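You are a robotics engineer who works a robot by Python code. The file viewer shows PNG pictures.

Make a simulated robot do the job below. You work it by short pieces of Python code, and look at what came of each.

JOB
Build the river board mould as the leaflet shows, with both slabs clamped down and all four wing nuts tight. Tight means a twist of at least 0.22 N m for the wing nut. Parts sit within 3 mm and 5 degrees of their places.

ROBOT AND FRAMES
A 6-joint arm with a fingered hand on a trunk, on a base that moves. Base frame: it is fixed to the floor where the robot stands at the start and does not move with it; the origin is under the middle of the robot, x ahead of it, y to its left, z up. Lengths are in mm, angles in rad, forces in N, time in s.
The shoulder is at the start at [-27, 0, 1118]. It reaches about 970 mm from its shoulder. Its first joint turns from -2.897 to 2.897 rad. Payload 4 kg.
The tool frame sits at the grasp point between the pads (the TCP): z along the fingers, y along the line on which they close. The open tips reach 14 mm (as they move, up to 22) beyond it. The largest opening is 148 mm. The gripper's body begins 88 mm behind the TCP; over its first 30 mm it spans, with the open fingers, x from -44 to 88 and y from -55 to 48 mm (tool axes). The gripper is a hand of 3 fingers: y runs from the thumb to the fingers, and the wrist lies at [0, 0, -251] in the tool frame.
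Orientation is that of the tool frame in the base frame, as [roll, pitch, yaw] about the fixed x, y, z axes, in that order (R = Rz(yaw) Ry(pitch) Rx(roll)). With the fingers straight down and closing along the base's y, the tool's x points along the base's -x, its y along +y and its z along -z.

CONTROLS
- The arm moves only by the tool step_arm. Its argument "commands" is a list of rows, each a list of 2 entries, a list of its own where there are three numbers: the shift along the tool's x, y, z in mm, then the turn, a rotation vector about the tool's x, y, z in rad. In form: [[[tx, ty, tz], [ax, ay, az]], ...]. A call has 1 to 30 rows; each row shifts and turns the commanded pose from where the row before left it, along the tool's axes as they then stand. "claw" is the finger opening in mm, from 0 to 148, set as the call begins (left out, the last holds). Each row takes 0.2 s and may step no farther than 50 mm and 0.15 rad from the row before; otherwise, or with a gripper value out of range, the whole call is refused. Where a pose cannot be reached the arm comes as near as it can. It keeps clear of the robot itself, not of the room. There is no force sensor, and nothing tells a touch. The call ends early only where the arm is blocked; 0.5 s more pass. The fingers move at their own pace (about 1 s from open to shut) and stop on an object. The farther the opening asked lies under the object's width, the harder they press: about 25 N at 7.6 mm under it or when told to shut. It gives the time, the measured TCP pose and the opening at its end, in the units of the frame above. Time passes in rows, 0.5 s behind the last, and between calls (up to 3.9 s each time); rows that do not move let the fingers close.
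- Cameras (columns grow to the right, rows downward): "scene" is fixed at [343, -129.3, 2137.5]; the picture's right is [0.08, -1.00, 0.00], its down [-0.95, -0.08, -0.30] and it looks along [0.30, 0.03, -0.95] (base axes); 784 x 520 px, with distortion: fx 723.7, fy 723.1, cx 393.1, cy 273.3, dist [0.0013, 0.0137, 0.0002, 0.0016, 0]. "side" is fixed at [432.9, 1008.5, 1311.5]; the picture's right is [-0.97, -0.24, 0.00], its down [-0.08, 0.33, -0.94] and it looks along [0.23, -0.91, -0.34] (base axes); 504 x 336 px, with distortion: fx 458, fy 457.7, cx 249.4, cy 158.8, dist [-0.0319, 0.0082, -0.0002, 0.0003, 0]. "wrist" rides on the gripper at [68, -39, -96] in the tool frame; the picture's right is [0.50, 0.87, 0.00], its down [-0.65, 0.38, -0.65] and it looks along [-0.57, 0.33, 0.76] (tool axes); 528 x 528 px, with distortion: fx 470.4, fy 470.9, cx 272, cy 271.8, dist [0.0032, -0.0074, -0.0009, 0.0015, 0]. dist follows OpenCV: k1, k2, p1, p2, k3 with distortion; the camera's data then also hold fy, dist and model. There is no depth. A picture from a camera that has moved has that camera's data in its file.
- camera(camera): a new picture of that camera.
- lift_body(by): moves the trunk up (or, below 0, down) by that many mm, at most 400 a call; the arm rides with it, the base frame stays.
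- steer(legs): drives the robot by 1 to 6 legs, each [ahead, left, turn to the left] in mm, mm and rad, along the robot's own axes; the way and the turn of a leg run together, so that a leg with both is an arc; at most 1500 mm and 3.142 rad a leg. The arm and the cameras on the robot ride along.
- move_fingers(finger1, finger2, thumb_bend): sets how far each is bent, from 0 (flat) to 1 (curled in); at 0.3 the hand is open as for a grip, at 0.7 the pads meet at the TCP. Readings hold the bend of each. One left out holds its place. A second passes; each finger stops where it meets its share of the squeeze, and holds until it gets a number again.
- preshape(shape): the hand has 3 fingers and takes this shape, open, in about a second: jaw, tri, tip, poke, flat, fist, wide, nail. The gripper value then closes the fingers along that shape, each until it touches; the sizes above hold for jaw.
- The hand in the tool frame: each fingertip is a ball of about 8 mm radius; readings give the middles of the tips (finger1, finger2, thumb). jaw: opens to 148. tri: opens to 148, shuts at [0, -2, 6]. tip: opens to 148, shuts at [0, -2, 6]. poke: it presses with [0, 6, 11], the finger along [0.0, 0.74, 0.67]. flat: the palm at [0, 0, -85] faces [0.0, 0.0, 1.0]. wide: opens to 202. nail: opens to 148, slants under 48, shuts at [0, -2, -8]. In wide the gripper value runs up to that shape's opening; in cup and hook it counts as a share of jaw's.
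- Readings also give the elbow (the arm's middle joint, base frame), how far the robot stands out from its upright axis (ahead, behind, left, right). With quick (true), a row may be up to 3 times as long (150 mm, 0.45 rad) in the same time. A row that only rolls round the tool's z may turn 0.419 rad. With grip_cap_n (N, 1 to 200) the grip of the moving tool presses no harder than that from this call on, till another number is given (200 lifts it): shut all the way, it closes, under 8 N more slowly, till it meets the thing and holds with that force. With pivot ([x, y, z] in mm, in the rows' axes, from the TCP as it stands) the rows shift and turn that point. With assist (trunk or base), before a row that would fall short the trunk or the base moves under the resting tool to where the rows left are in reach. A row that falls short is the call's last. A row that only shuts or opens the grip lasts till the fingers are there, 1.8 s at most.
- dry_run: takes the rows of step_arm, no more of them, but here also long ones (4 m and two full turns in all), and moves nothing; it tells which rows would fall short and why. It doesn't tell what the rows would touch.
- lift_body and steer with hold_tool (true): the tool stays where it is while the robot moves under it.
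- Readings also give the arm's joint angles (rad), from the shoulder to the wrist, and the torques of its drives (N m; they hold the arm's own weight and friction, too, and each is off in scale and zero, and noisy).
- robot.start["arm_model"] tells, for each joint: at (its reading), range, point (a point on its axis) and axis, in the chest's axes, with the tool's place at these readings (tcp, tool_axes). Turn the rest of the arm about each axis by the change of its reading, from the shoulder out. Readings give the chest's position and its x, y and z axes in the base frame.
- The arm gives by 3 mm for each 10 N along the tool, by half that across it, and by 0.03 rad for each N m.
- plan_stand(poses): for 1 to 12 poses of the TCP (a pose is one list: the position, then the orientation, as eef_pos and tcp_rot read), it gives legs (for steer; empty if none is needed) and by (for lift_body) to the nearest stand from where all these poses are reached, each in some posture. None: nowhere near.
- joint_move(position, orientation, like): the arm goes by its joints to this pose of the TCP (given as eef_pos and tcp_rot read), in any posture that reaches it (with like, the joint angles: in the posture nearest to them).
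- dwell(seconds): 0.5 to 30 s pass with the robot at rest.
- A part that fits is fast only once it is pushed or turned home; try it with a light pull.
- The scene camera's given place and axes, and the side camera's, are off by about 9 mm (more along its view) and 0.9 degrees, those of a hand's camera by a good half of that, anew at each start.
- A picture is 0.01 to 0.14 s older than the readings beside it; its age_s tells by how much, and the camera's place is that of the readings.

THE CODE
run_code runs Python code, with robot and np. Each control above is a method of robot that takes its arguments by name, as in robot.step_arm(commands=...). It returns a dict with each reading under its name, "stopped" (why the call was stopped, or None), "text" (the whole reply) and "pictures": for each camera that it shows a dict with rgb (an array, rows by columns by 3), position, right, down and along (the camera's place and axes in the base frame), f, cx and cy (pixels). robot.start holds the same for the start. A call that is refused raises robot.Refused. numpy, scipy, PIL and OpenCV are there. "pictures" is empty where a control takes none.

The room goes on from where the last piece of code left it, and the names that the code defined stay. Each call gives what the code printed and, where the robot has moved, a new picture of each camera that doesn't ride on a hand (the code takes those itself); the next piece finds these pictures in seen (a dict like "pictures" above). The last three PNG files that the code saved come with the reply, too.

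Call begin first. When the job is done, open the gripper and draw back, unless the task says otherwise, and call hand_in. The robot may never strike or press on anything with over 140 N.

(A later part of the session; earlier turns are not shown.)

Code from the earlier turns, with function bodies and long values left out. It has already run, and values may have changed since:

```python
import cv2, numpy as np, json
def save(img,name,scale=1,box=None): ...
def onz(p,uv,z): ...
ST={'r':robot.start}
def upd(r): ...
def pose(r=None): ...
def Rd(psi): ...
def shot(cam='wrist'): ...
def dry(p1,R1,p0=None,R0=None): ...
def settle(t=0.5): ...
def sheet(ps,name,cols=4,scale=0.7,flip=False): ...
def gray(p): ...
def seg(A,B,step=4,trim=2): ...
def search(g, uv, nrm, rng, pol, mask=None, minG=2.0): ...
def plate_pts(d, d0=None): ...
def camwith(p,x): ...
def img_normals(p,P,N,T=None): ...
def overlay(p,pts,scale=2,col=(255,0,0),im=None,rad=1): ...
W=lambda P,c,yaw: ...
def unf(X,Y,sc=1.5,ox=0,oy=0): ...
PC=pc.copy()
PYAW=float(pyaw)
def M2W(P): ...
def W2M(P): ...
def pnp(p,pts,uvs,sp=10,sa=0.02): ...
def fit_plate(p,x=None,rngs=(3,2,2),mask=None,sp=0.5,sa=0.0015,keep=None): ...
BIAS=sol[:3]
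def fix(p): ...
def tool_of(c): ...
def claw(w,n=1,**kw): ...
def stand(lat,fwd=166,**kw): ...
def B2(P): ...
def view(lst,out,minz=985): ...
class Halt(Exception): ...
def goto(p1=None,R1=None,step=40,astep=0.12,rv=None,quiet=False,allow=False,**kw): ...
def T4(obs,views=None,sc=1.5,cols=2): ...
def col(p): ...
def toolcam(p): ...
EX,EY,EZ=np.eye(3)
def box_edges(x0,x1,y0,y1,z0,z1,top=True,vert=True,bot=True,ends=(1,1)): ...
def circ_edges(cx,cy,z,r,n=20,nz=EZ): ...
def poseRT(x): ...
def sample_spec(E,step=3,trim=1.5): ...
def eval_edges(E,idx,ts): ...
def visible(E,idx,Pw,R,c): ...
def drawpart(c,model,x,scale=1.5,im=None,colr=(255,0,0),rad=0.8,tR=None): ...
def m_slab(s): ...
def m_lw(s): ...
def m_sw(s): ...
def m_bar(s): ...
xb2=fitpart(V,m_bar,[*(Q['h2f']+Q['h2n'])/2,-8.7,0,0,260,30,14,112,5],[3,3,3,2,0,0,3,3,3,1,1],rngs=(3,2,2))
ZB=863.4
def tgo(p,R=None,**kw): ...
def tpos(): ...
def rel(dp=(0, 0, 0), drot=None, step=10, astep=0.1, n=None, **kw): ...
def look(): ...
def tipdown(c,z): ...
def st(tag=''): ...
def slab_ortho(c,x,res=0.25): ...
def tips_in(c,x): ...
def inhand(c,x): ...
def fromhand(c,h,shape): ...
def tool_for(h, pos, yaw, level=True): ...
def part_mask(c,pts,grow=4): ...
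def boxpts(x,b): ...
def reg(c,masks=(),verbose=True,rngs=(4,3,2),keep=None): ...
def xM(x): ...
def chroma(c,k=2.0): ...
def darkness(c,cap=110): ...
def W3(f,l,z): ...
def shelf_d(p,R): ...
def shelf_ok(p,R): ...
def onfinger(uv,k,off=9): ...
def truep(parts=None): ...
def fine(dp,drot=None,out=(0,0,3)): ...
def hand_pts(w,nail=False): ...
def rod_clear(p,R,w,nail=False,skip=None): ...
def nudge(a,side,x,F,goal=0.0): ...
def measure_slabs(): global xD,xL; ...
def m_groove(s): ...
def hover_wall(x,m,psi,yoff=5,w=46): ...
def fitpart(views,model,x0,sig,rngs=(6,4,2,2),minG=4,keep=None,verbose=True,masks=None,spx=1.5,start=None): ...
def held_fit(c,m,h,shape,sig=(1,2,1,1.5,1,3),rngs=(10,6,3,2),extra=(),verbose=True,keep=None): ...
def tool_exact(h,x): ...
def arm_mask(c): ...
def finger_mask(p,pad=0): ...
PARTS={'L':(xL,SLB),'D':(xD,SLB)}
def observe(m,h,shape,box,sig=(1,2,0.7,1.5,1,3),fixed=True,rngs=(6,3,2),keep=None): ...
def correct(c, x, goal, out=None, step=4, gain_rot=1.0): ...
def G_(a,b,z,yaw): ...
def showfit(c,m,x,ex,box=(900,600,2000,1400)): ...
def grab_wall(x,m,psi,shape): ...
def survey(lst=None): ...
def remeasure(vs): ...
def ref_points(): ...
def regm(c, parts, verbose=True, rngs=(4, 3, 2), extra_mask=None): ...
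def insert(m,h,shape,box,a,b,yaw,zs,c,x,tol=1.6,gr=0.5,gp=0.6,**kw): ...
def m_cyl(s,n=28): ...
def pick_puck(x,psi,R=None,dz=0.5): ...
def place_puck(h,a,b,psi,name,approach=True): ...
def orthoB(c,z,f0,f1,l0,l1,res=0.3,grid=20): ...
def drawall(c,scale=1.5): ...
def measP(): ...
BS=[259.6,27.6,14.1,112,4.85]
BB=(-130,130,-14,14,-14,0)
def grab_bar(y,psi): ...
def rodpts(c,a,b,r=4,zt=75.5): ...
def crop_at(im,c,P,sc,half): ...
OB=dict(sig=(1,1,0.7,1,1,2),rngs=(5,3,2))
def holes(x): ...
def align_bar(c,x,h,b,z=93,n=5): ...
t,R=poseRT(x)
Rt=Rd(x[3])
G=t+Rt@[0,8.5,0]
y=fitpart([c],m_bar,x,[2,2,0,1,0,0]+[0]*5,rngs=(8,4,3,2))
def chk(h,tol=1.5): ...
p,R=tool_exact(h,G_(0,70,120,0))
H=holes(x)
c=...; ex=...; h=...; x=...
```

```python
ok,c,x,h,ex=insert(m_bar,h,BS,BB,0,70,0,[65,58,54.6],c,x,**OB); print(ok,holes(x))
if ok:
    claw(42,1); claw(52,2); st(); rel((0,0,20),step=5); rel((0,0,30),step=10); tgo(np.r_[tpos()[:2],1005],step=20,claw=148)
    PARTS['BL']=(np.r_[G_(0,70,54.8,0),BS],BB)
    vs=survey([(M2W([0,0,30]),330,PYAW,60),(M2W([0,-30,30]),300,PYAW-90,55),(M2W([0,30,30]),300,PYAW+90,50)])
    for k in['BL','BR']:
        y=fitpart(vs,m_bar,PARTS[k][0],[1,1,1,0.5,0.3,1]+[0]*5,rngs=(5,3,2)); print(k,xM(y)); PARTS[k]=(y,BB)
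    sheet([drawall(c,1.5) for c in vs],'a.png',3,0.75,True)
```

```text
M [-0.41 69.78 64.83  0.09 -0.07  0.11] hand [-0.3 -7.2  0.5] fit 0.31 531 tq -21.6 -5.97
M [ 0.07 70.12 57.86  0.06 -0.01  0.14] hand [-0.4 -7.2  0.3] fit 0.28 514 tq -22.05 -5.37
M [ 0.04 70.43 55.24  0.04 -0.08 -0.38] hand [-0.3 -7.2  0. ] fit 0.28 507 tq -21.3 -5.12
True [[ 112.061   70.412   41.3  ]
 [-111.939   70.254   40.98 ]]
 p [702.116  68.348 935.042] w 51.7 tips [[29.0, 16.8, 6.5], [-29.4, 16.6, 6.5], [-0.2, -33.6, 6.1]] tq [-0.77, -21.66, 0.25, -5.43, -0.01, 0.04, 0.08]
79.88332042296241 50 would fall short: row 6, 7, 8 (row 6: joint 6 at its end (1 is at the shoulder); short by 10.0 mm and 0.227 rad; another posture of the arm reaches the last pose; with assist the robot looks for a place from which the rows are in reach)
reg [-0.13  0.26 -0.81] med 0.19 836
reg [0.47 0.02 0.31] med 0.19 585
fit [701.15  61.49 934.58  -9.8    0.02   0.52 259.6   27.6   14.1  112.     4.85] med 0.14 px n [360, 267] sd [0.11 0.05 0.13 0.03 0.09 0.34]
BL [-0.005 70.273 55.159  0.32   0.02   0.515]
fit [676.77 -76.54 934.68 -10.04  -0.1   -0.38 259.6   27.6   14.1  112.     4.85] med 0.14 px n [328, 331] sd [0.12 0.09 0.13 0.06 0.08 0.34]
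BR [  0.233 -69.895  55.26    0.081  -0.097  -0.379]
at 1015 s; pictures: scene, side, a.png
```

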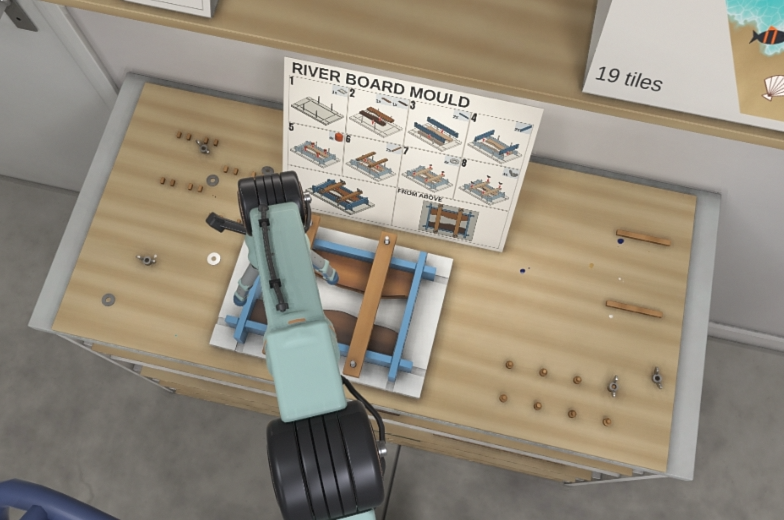

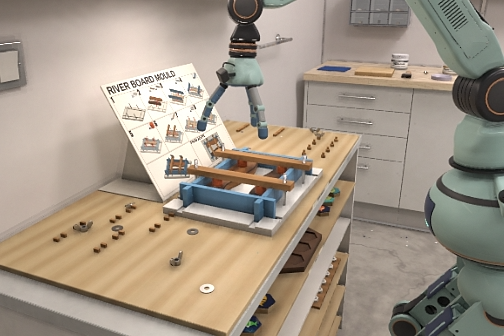

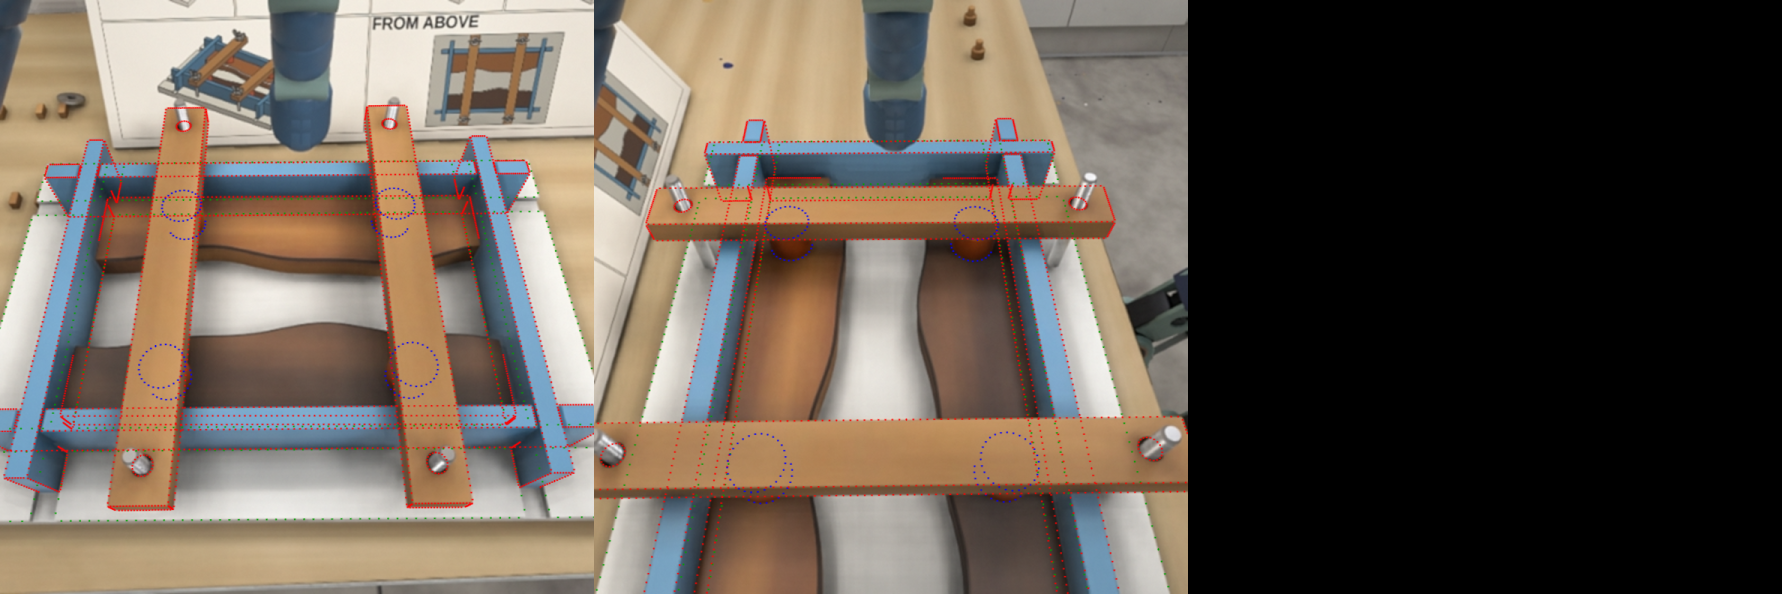

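```python
tgo(W3(660,150,1020),Rd(-38))
stand(200,200)
def m_ring(s,n=28):
    r,ri,H=s[:3]; E=circ_edges(0,0,0,ri,16)
    for t in np.linspace(0,2*np.pi,n+1)[:-1]:
        u=np.array([np.cos(t),np.sin(t),0]);tg=np.array([-u[1],u[0],0])*.1
        E+=[(u*r-tg,u*r+tg,EZ,EZ),(u*r-tg-H*EZ,u*r+tg-H*EZ,u,u)]
    return E
w1=W3(710,340,ZB+2)
wv=[]; view([(w1+[0,0,0],190,hd,pi) for hd,pi in((-8,55),(-98,55),(40,50))],wv,minz=930)
for c in wv: print(W2M(tool_of(c)[0]))
sheet([overlay(c,[w1],1.5,rad=2) for c in wv],'a.png',3,0.75,True)
```

```text
stand: fwd 200 lat 199 head -0.129
skip [750.165 238.648 865.4  ] -8 55 91.118714835752 901.1395151141736
skip [750.165 238.648 865.4  ] -98 55 76.02119227950396 901.1395151141736
skip [750.165 238.648 865.4  ] 40 50 103.54254619253186 904.5833922398651
Traceback (most recent call last):
  File "code112", line 12, in <module>
    sheet([overlay(c,[w1],1.5,rad=2) for c in wv],'a.png',3,0.75,True)
    ~~~~~^^^^^^^^^^^^^^^^^^^^^^^^^^^^^^^^^^^^^^^^^^^^^^^^^^^^^^^^^^^^^
  File "code12", line 12, in sheet
    Image.fromarray(np.vstack([np.hstack(ims[i:i+cols]) for i in range(0,len(ims),cols)])).save(name)
                    ~~~~~~~~~^^^^^^^^^^^^^^^^^^^^^^^^^^^^^^^^^^^^^^^^^^^^^^^^^^^^^^^^^^^^
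ValueError: need at least one array to concatenate
at 1022 s; pictures: scene, side
```

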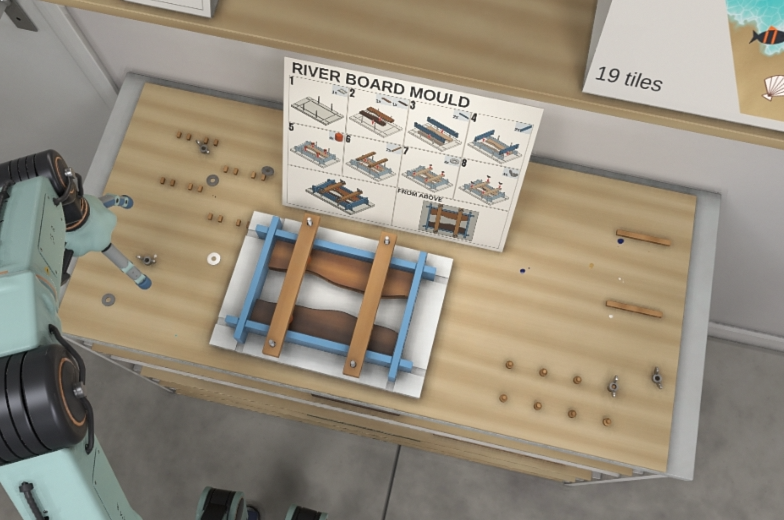

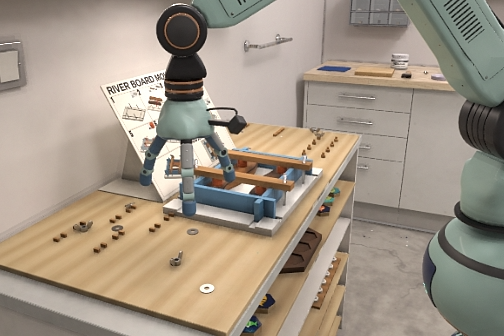

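```python
r=upd(robot.preshape(shape='nail')); print(r['text'])
claw(36,2,grip_cap_n=5); print(ST['r']['fingertips'],ST['r']['width'])
PSW=-68
tgo(np.r_[w1[:2],1000],Rd(PSW)); tgo(np.r_[w1[:2],ZB+60],step=20); c1=look(); s1=shot('side')
WS=[12,4.5,2]
y=fitpart([c1],m_ring,np.r_[w1,0,0,0,WS],[4,4,0,0,0,0,1,1,0],rngs=(14,10,6,3,2))
save(drawpart(c1,m_ring,y,2)[::-1,::-1],'a.png'); save(s1['rgb'],'b.png',6,(130,150,260,260))
```

```text
time_s: 1022.7
eef_pos: [708.3, 350.5, 1021.4]
tcp_rot: [-3.138, 0.002, 2.478]
width: 147.7
shape: nail
bend: [0.3, 0.3, 0.3]
fingertips: [[71.4, 40.6, 5.1], [-71.3, 41.7, 5.2], [-0.3, -82.1, 5.8]]
joint angles: [-0.499, 0.428, 0.0, 1.557, -0.082, 1.037, -0.504]
joint torques: [-0.55, -19.35, 0.1, -6.04, 0.03, 0.01, 0.07]
elbow: [413.0, 229.8, 1417.7]
trunk travel left (down, up): [-267.0, 49.0]
robot x, y, heading: [225.8, 169.6, -0.129]
stands out: [549.0, 283.0, 351.0, 260.0]
chest position: [166.1, 172.3, 1120.4]
chest axes: [[0.9812, -0.1328, -0.1399], [0.1341, 0.991, 0.0], [0.1386, -0.0188, 0.9902]]
[[22.7, 13.1, -7.7], [-23.4, 12.9, -8.2], [-0.1, -26.6, -8.6]] 35.7
fit [748.04 242.76 865.4    0.     0.     0.    11.71   4.5    2.  ] med 0.16 px n [3] sd [0.99 1.13 0.96 1.  ]
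at 1029 s; pictures: scene, side, a.png, b.png
```

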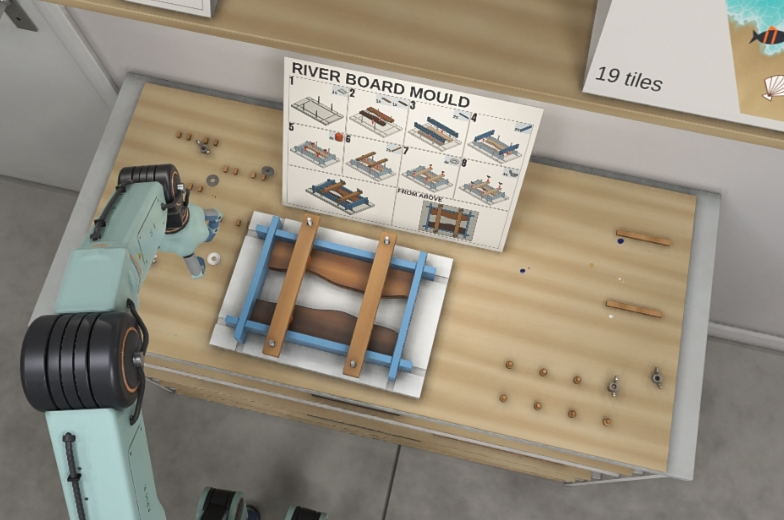

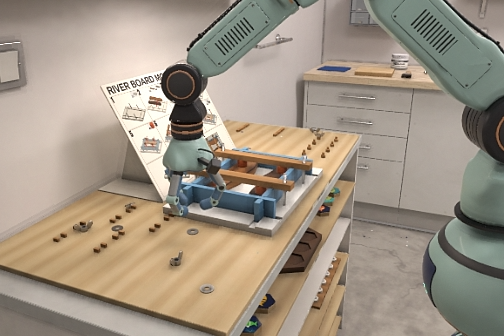

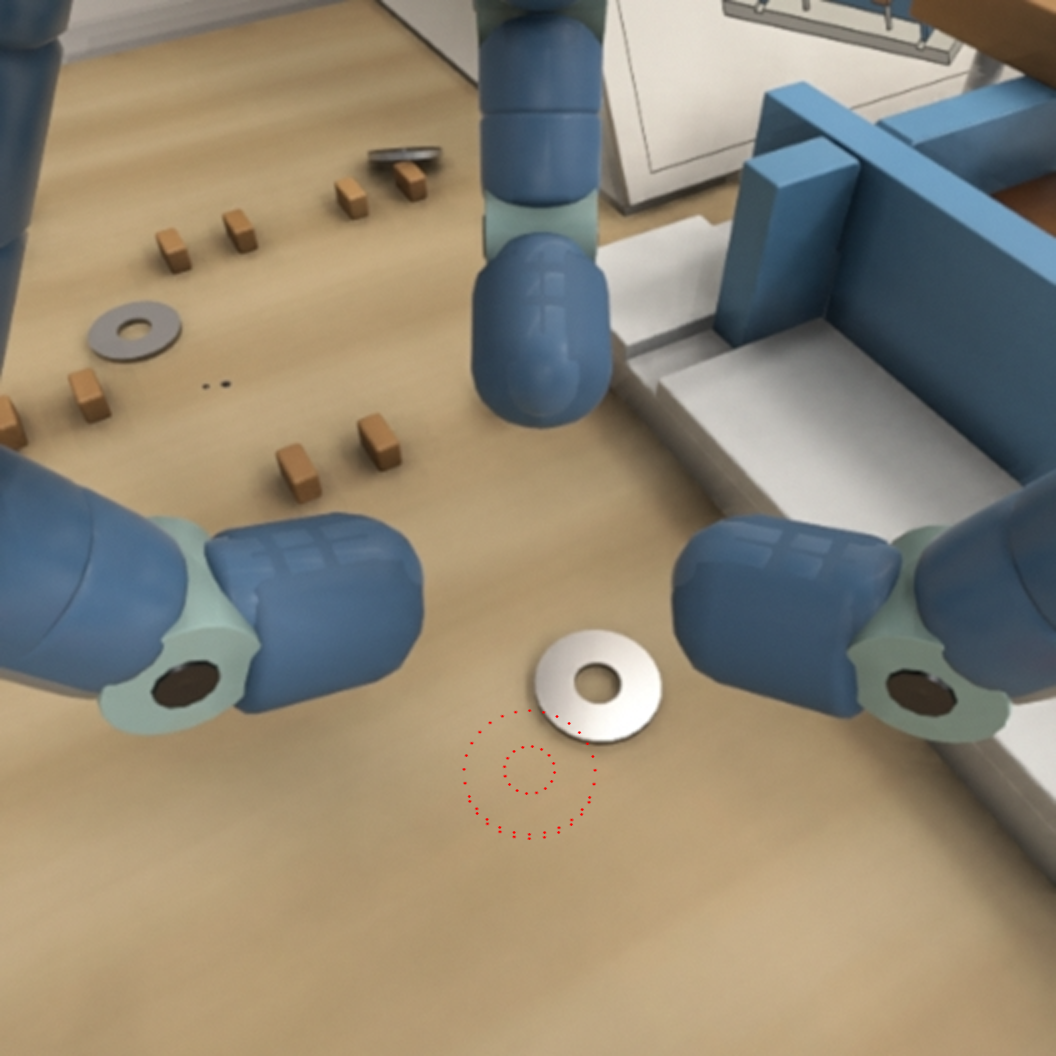

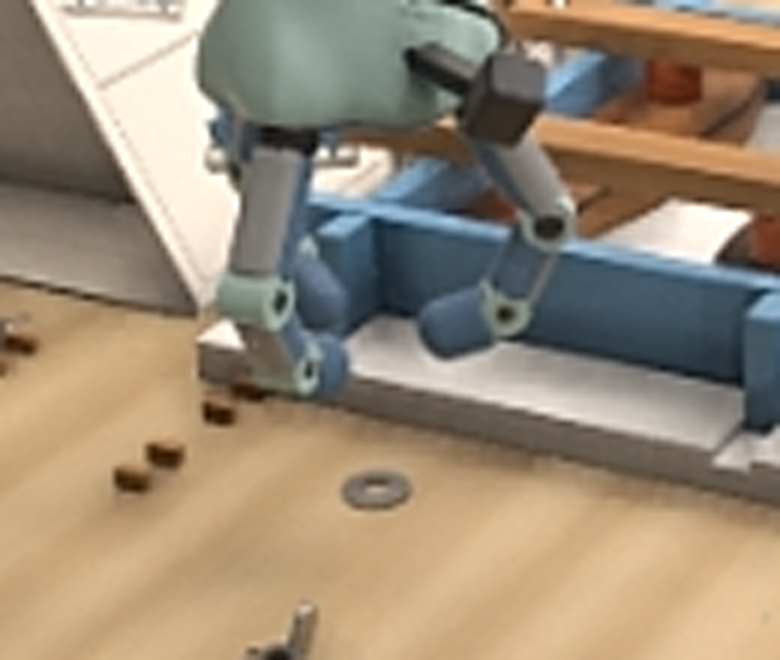

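```python
w1=onz(c1,unf(598,684,2),ZB+2); print(B2(w1),W2M(w1))
y=fitpart([c1],m_ring,np.r_[w1,0,0,0,WS],[4,4,0,0,0,0,1,1,0],rngs=(6,3,2))
tgo(np.r_[w1[:2],ZB+60],Rd(-8)); c2=look()
tgo(np.r_[w1[:2],ZB+60],Rd(-128)); c3=look()
tgo(np.r_[w1[:2],ZB+40],Rd(PSW)); c4=look()
cs=[regm(c,list(PARTS.values())) for c in(c1,c2,c3,c4)]
y=fitpart(cs,m_ring,y,[3,3,2,0,0,0,1,1,1],rngs=(6,3,2)); print(B2(y[:3]),W2M(y[:3]))
sheet([crop_at(drawpart(c,m_ring,y,4),c,y[:3],4,200) for c in cs],'a.png',4,1,True)
sheet(cs[1:],'b.png',3,1,True)
```

```text
[715.589 323.653 865.4  ] [ 23.332 237.158 -14.02 ]
fit [753.79 221.54 865.4    0.     0.     0.    11.94   4.47   2.  ] med 0.14 px n [55] sd [0.13 0.13 0.12 0.15]
reg [ 1.15  0.41 -0.31] med 0.42 110
reg [-0.07 -0.83  0.15] med 0.17 12
reg [ 0.47 -0.03 -0.98] med 0.25 139
reg [ 0.72  0.12 -0.59] med 0.44 100
fit [755.54 221.58 863.96   0.     0.     0.    12.03   4.5    0.29] med 0.24 px n [56, 40, 56, 56] sd [0.09 0.1  0.21 0.06 0.09 0.33]
[717.68  323.839 863.958] [ 25.415 237.424 -15.463]
at 1039 s; pictures: scene, side, a.png, b.png
```

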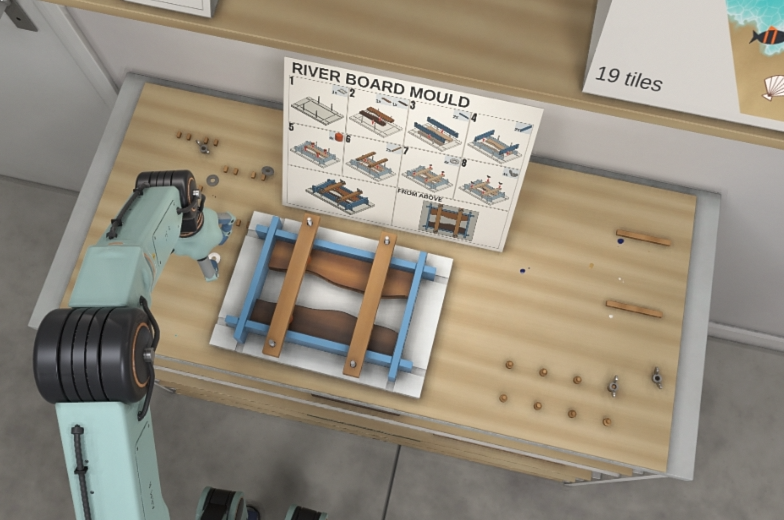

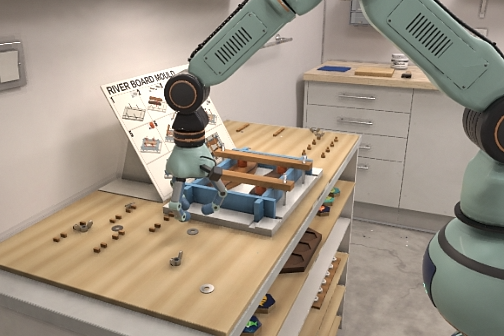

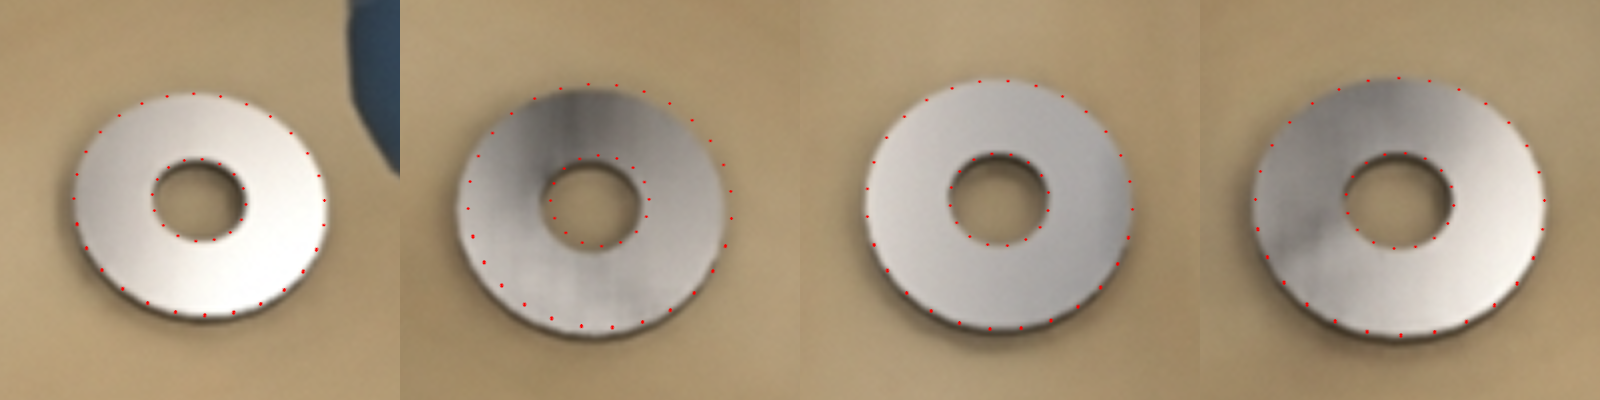

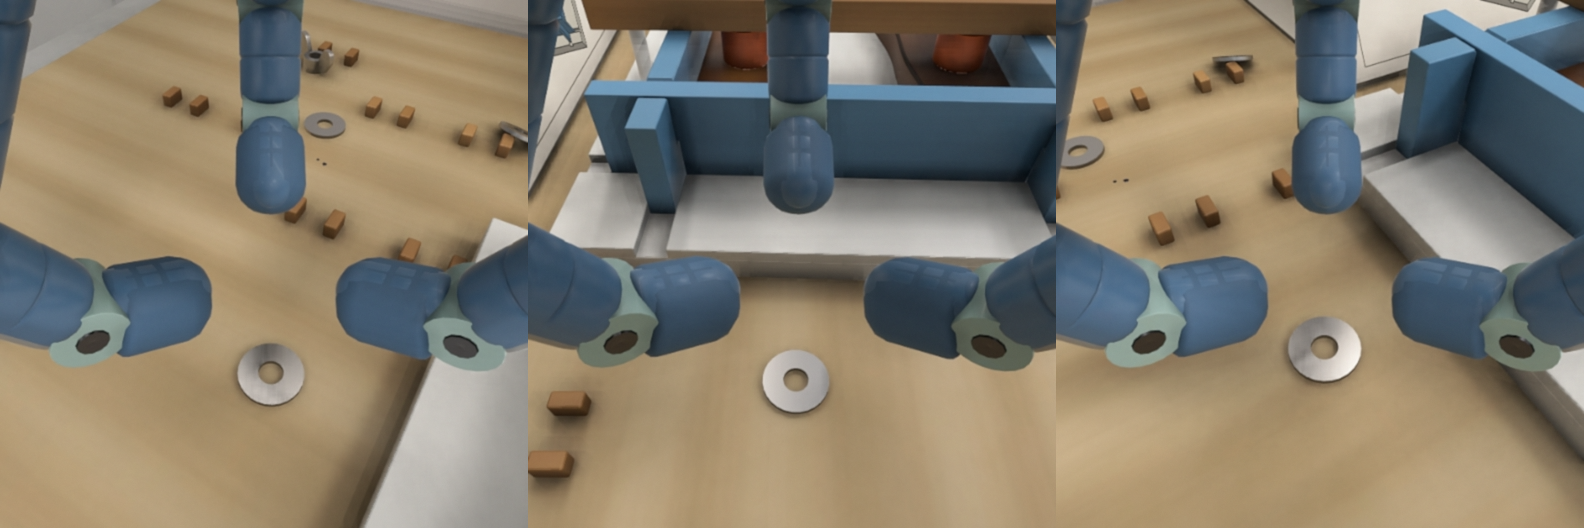

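```python
WS=[12,4.5,1.8]
def top_only(P,Pw,c): return P[:,2]>-0.5
def see_washer(y,sz=0.3,rngs=(8,4,2,2),tilt=0):
    c=look(); y2=fitpart([c],m_ring,y,[3,3,sz,0,tilt,tilt,0,0,0],rngs=rngs,verbose=False,keep=top_only,masks=[np.zeros((528,528),bool)] )
    h=inhand(c,y2); print('washer in hand',h[0].round(2),'z %.1f'%y2[2],'fit %.2f %d'%ST['fit'],'tips',ST['r']['fingertips'],'tq',ST['r']['joint torques'][1]); return c,y2,h
y=np.r_[755,221.5,ZB+1.6,0,0,0,WS]
c,y,h=see_washer(y); rel(pose()[1]@(h[0]-[0,0,14]),step=8); c,y,h=see_washer(y,sz=1)
rel(pose()[1]@(h[0]-[0,0,4]),step=4); c,y,h=see_washer(y,sz=1); st()
save(drawpart(c,m_ring,y,2)[::-1,::-1],'a.png')
```

```text
washer in hand [-0.01  0.66 38.91] z 865.0 fit 0.10 44 tips [[22.7, 13.1, -7.7], [-23.4, 12.9, -8.2], [-0.1, -26.6, -8.6]] tq -21.45
washer in hand [ 0.1   0.72 13.15] z 864.6 fit 0.06 42 tips [[22.7, 13.1, -7.7], [-23.4, 12.9, -8.2], [-0.1, -26.6, -8.6]] tq -21.67
washer in hand [-0.39 -0.21  4.47] z 864.9 fit 0.06 43 tips [[22.7, 13.1, -7.7], [-23.4, 12.9, -8.2], [-0.1, -26.6, -8.6]] tq -22.09
 p [754.716 221.948 869.042] w 36.1 tips [[22.7, 13.1, -7.7], [-23.4, 12.9, -8.2], [-0.1, -26.6, -8.6]] tq [-0.36, -22.09, 0.23, -4.72, 0.06, 0.06, 0.04]
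at 1042 s; pictures: scene, side, a.png
```

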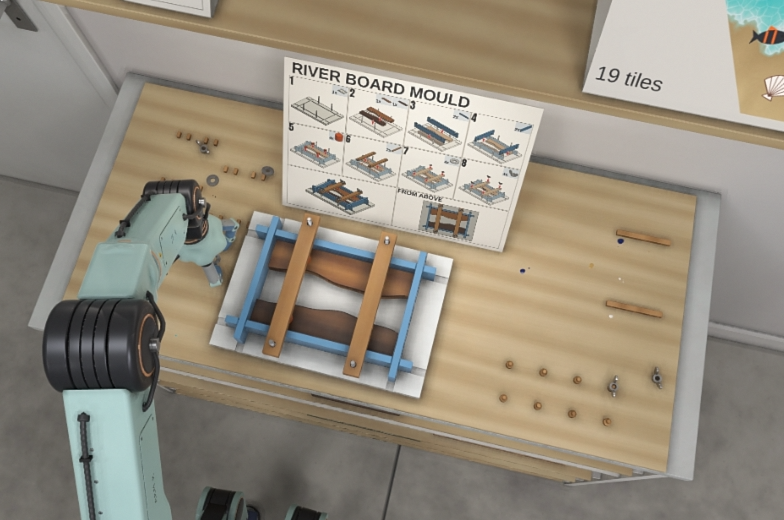

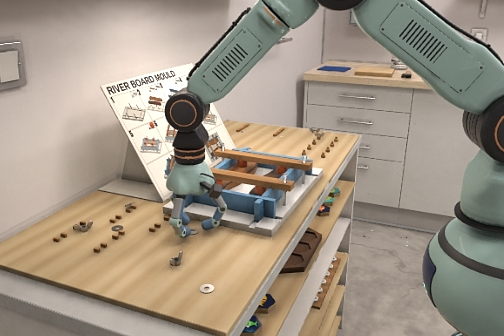

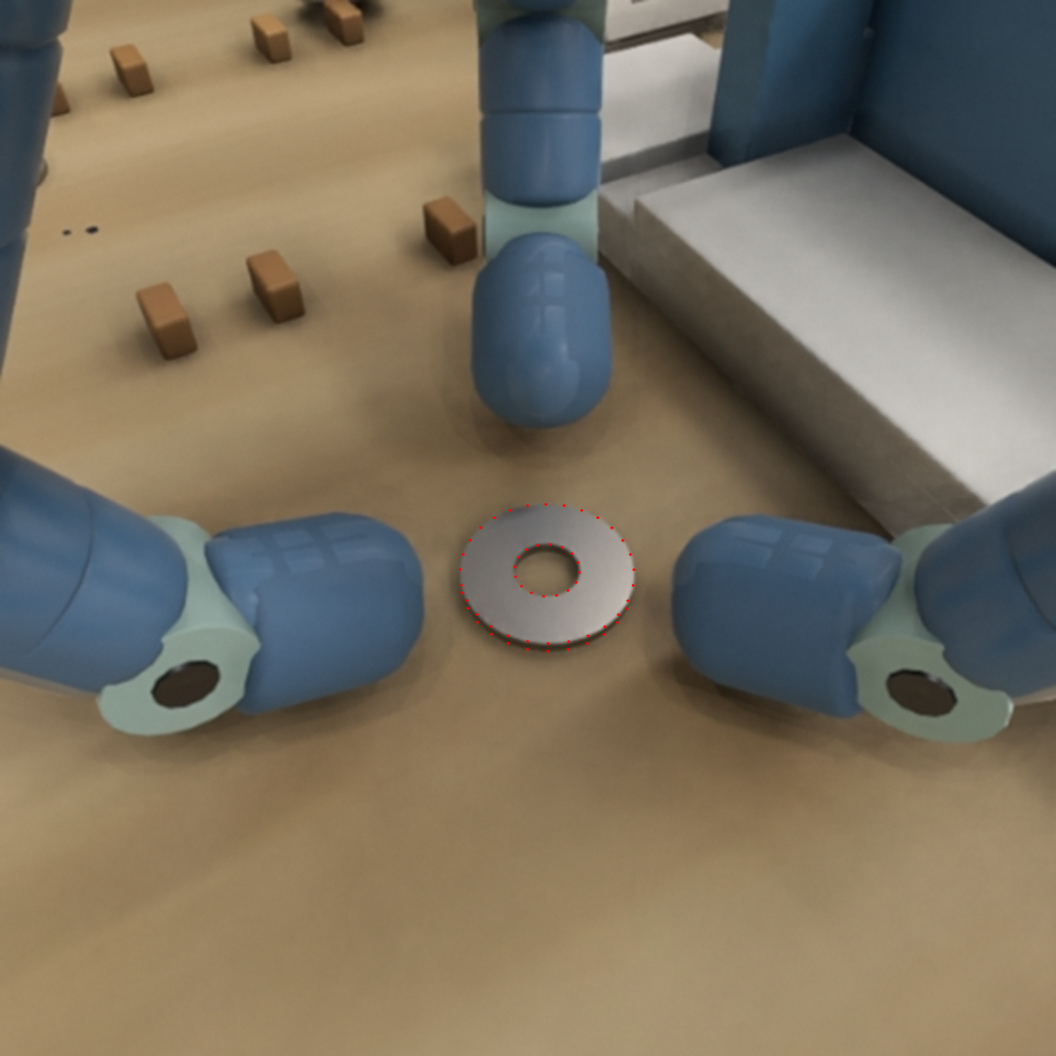

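```python
tq0=ST['r']['joint torques'][1]
for i in range(7):
    rel((0,0,-1.5),step=2); c,y,h=see_washer(y,sz=1); print('   z',tpos()[2].round(1),ST['r']['joint torques'])
    if ST['r']['joint torques'][1]-tq0>2.2: break
save(drawpart(c,m_ring,y,2)[::-1,::-1],'a.png')
```

```text
washer in hand [-0.49 -0.18  2.56] z 865.1 fit 0.06 44 tips [[22.7, 13.1, -7.7], [-23.4, 12.9, -8.2], [-0.1, -26.6, -8.6]] tq -22.14
   z 867.7 [-0.05, -22.14, -0.05, -4.35, 0.04, 0.03, 0.13]
washer in hand [-0.36 -0.24  1.38] z 865.1 fit 0.06 44 tips [[22.7, 13.1, -7.7], [-23.4, 12.9, -8.2], [-0.1, -26.6, -8.6]] tq -21.74
   z 866.5 [-0.17, -21.74, 0.0, -4.84, 0.02, 0.04, 0.06]
washer in hand [-0.36 -0.24 -0.67] z 865.0 fit 0.06 44 tips [[22.7, 13.1, -7.7], [-23.4, 12.9, -8.2], [-0.1, -26.6, -8.6]] tq -22.21
   z 864.4 [0.04, -22.21, 0.21, -4.53, 0.04, 0.11, 0.03]
washer in hand [-0.3  -0.28 -1.74] z 864.6 fit 0.08 44 tips [[22.7, 13.1, -7.7], [-23.4, 12.9, -8.2], [-0.1, -26.6, -8.6]] tq -22.29
   z 862.8 [0.11, -22.29, 0.24, -4.99, 0.05, 0.03, 0.01]
washer in hand [-0.5  -0.13 -3.1 ] z 864.8 fit 0.08 42 tips [[22.7, 13.1, -7.7], [-23.4, 12.9, -8.2], [-0.1, -26.6, -8.6]] tq -22.47
   z 861.2 [-0.1, -22.47, 0.38, -4.46, 0.06, 0.08, 0.06]
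washer in hand [-0.5   0.02 -4.16] z 865.0 fit 0.07 44 tips [[22.7, 13.1, -7.7], [-23.4, 12.9, -8.2], [-0.1, -26.6, -8.6]] tq -21.67
   z 861.3 [-0.24, -21.67, -0.01, -4.72, 0.09, -0.08, 0.06]
washer in hand [-0.47  0.07 -4.49] z 865.0 fit 0.06 43 tips [[22.5, 13.0, -9.6], [-23.4, 12.9, -8.2], [-0.1, -26.6, -8.6]] tq -19.1
   z 861.0 [-0.23, -19.1, 0.64, -3.46, -0.01, -0.14, 0.05]
at 1049 s; pictures: scene, side, a.png
```

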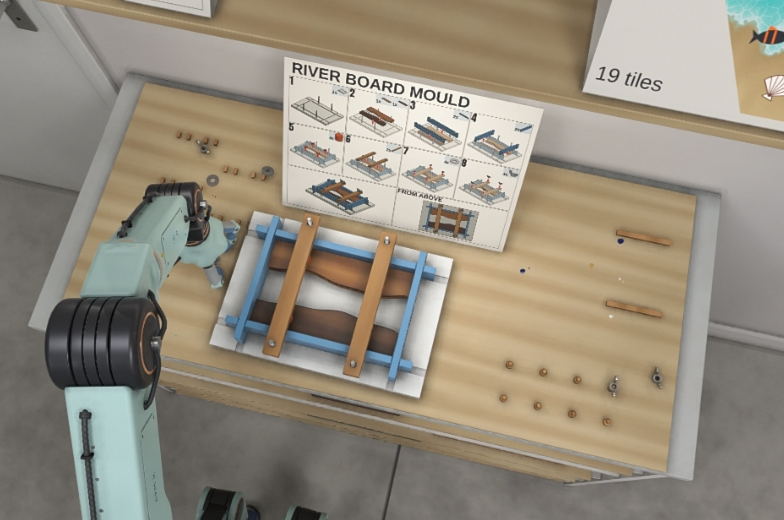

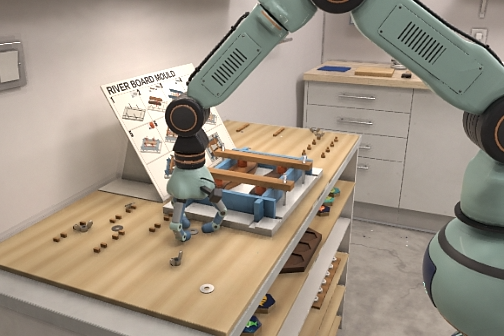

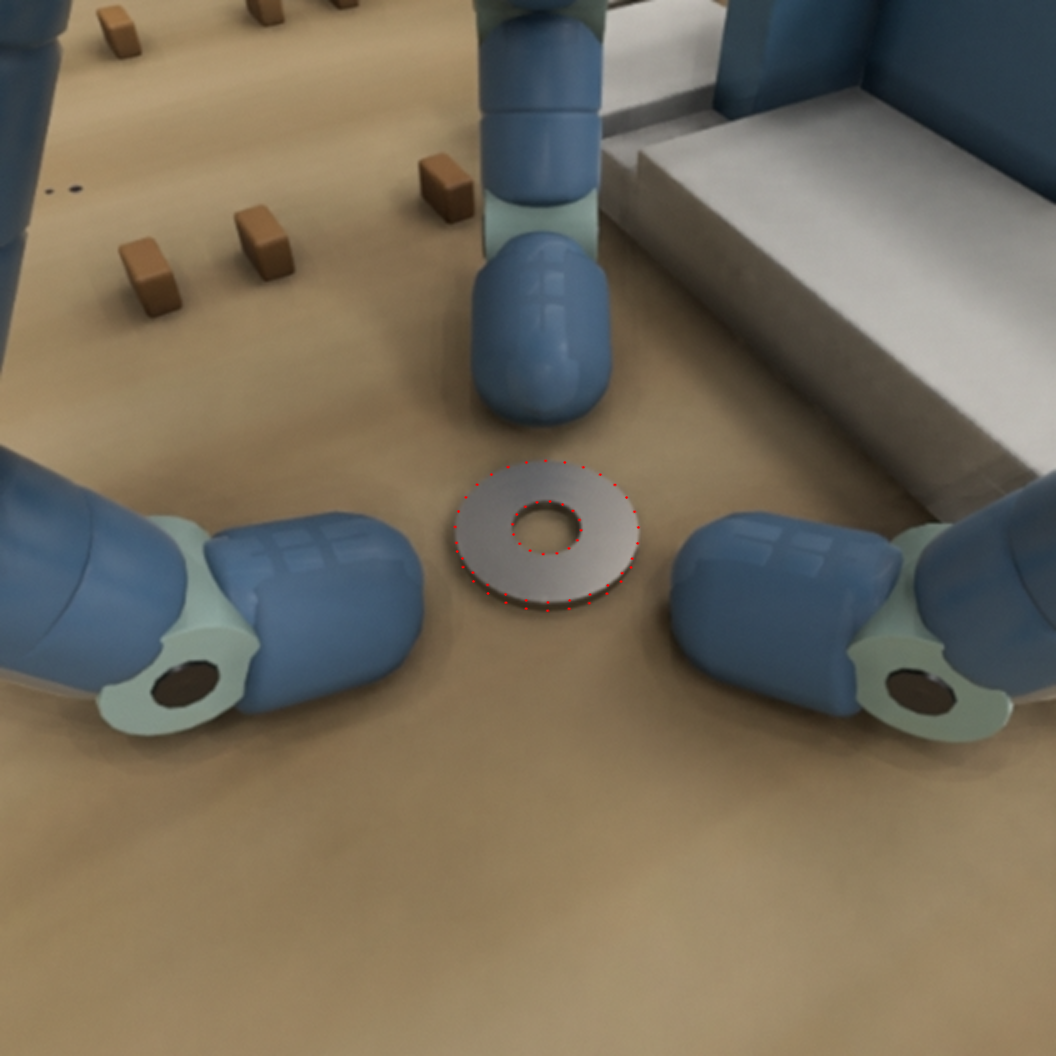

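```python
claw(0,1,grip_cap_n=5); st(); ca=look(); st()
rel((0,0,16),step=8); cb=look(); st()
sheet([ca,cb],'a.png',2,1.5,True)
```

```text
p [755.116 223.248 859.342] w 26.2 tips [[17.0, 10.4, -8.7], [-16.9, 10.4, -9.4], [0.5, -19.7, -8.7]] tq [0.07, -19.35, 0.15, -4.1, 0.0, -0.11, 0.12]
 p [755.316 222.448 861.842] w 16.7 tips [[13.6, 7.8, -7.3], [-14.3, 8.2, -6.8], [0.7, -17.9, -7.6]] tq [0.31, -18.54, 0.28, -3.3, 0.1, 0.12, 0.02]
 p [754.616 222.148 874.442] w 18.8 tips [[13.4, 7.9, -8.0], [-14.4, 8.3, -8.2], [-0.4, -18.0, -8.9]] tq [0.07, -21.72, 0.47, -4.68, 0.06, 0.0, 0.12]
at 1052 s; pictures: scene, side, a.png
```

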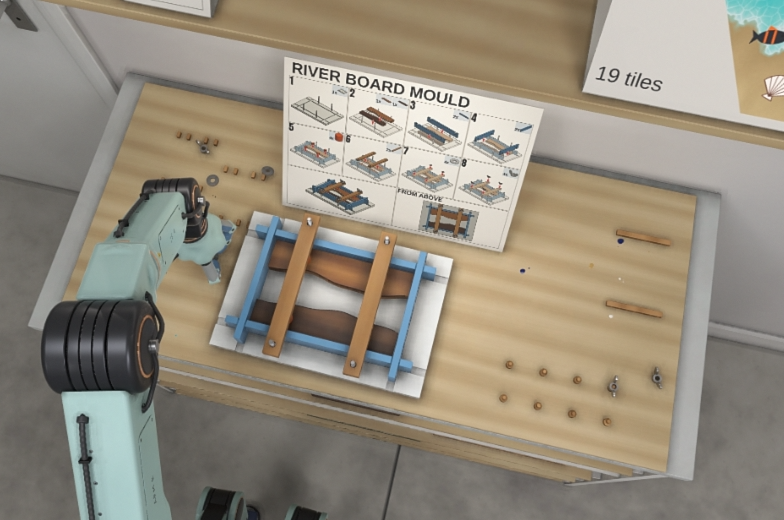

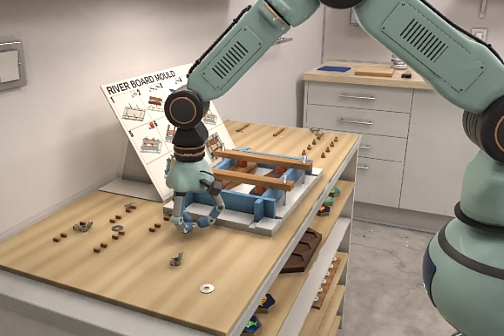

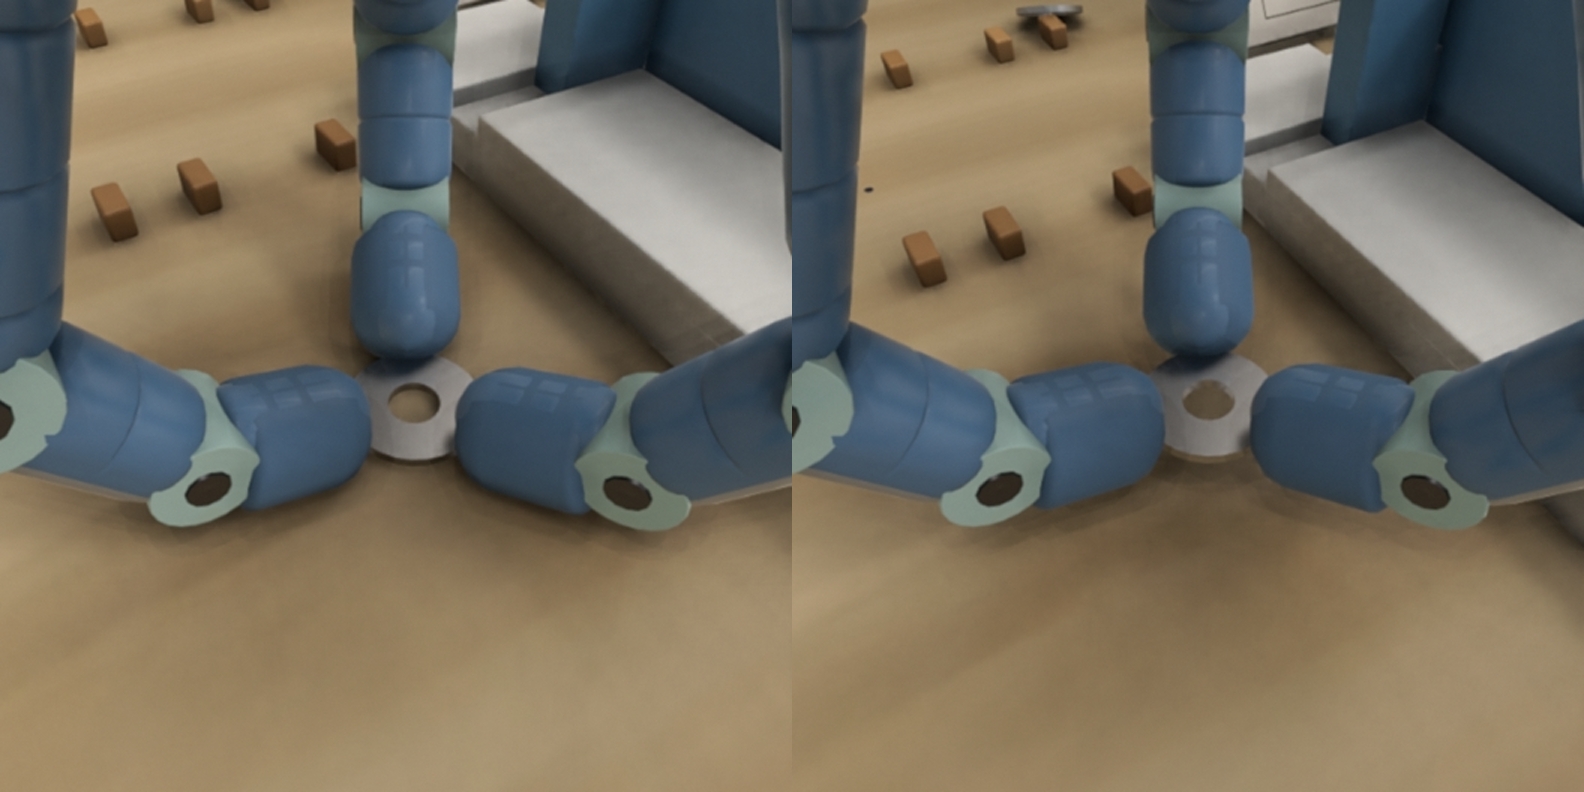

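```python
def held_washer(h,tilt=3,rngs=(6,3,2),c=None,verbose=True):
    c=look() if c is None else c
    x0=fromhand(c,h,WS); 
    y2=fitpart([c],m_ring,x0,[1.5,1.5,1.0,0,tilt,tilt,0,0,0],rngs=rngs,verbose=False,keep=top_only,masks=[finger_mask(c,-4)],minG=3)
    h2=inhand(c,y2)
    if verbose: print('washer in hand',h2[0].round(2),'tilt',y2[4:6].round(1),'fit %.2f %d'%ST['fit'],'tips',ST['r']['fingertips'])
    return c,y2,h2
h=(np.array([0,-0.5,-3.5]),pose()[1].T)
c,y,h=held_washer(h,c=cb); im1=crop_at(drawpart(c,m_ring,y,5),c,y[:3],5,350)
rel((0,0,48),step=8); c,y,h=held_washer(h); im2=crop_at(drawpart(c,m_ring,y,5),c,y[:3],5,350)
sheet([im1,im2],'a.png',2,1,True)
```

```text
washer in hand [-0.76 -1.13 -3.75] tilt [-0.1 -0.2] fit 0.13 25 tips [[13.4, 7.9, -8.0], [-14.4, 8.3, -8.2], [-0.4, -18.0, -8.9]]
washer in hand [-0.7  -1.14 -3.85] tilt [ 0.1 -0.3] fit 0.19 28 tips [[13.4, 7.9, -8.0], [-14.4, 8.3, -8.2], [-0.4, -18.0, -8.9]]
at 1054 s; pictures: scene, side, a.png
```

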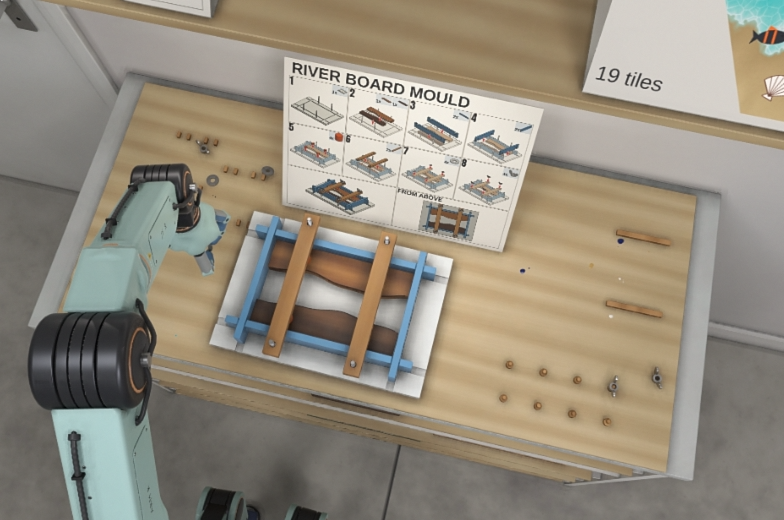

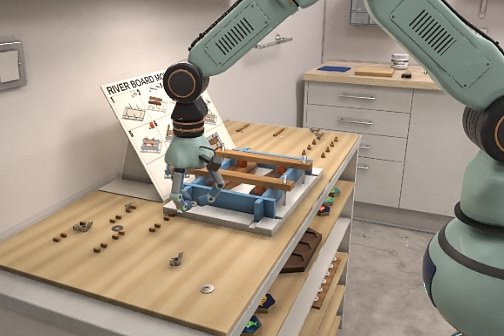

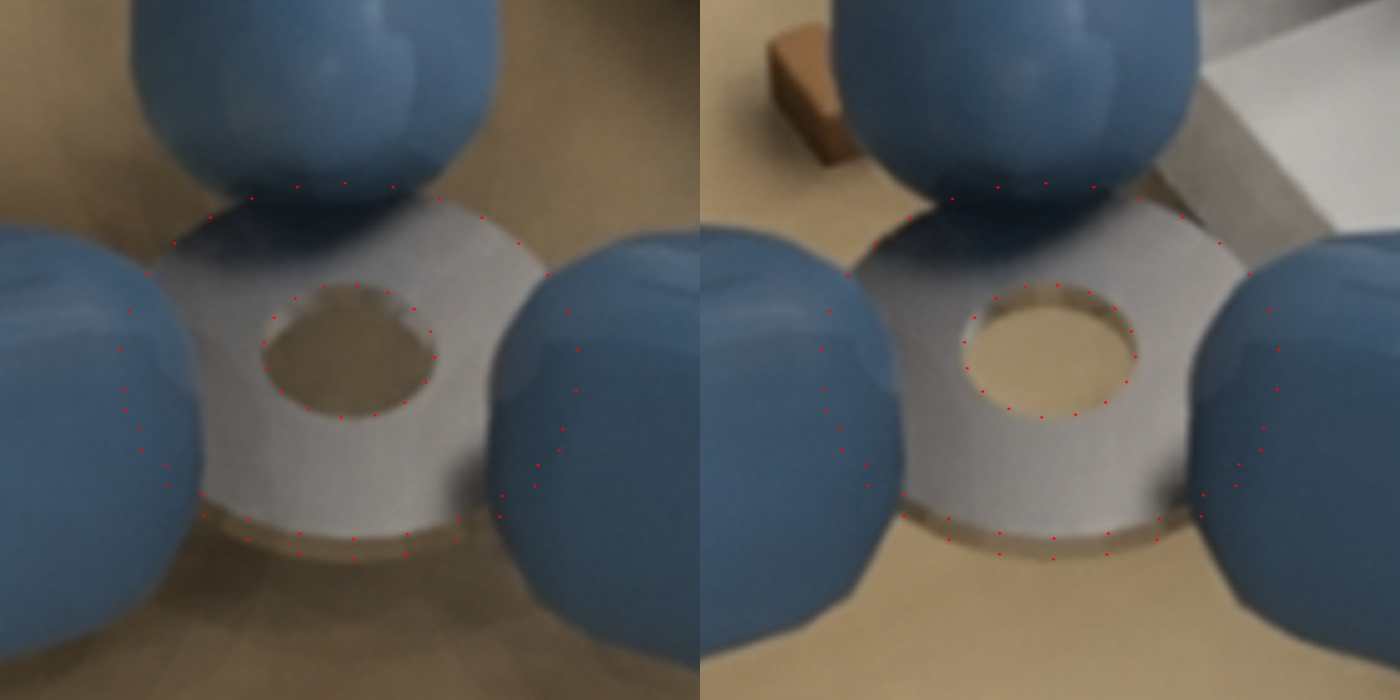

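```python
WB=(-12,12,-12,12,-2,0)
def obs_w(h,refit=True,verbose=True):
    c=look(); c=regm(c,[(fromhand(c,h,WS),WB)]+list(PARTS.values()),verbose=False)
    if refit:
        c,y,h2=held_washer(h,c=c,rngs=(4,2,2),verbose=False)
    else: y,h2=fromhand(c,h,WS),h
    if verbose: print('M',xM(y).round(2),'hand',h2[0].round(2),'fit %.2f %d'%ST['fit'],'reg',ST['reg'][0].round(1),ST['reg'][1],'tq',ST['r']['joint torques'][1],'w',ST['r']['width'])
    return c,y,h2
def show_w(c,y,a,b,name='a.png'):
    im=overlay(c,rodpts(c,a,b)[rodpts(c,a,b)[:,2]>PC[2]+55],3,(0,200,0),drawpart(c,m_ring,y,3),rad=1)
    save(crop_at(im,c,y[:3],3,450)[::-1,::-1],name)
def over_rod(h,a,b,psi,z=92):
    Rt=Rd(psi); P_=M2W([a,b,z])-Rt@h[0]
    zz=max(tpos()[2],995); tgo(np.r_[tpos()[:2],zz],step=15); tgo(np.r_[P_[:2],zz],Rt,step=25); tgo(P_,Rt,step=12)
    return obs_w(h)
hw=h
c,y,h=over_rod(h,-112,70,-40); show_w(c,y,-112,70)
```

```text
M [-111.24   70.54   91.76   37.84    0.69    0.  ] hand [-0.77 -1.04 -3.96] fit 0.13 29 reg [-0.   0.4 -0.6] 282 tq -13.94 w 18.8
at 1059 s; pictures: scene, side, a.png
```

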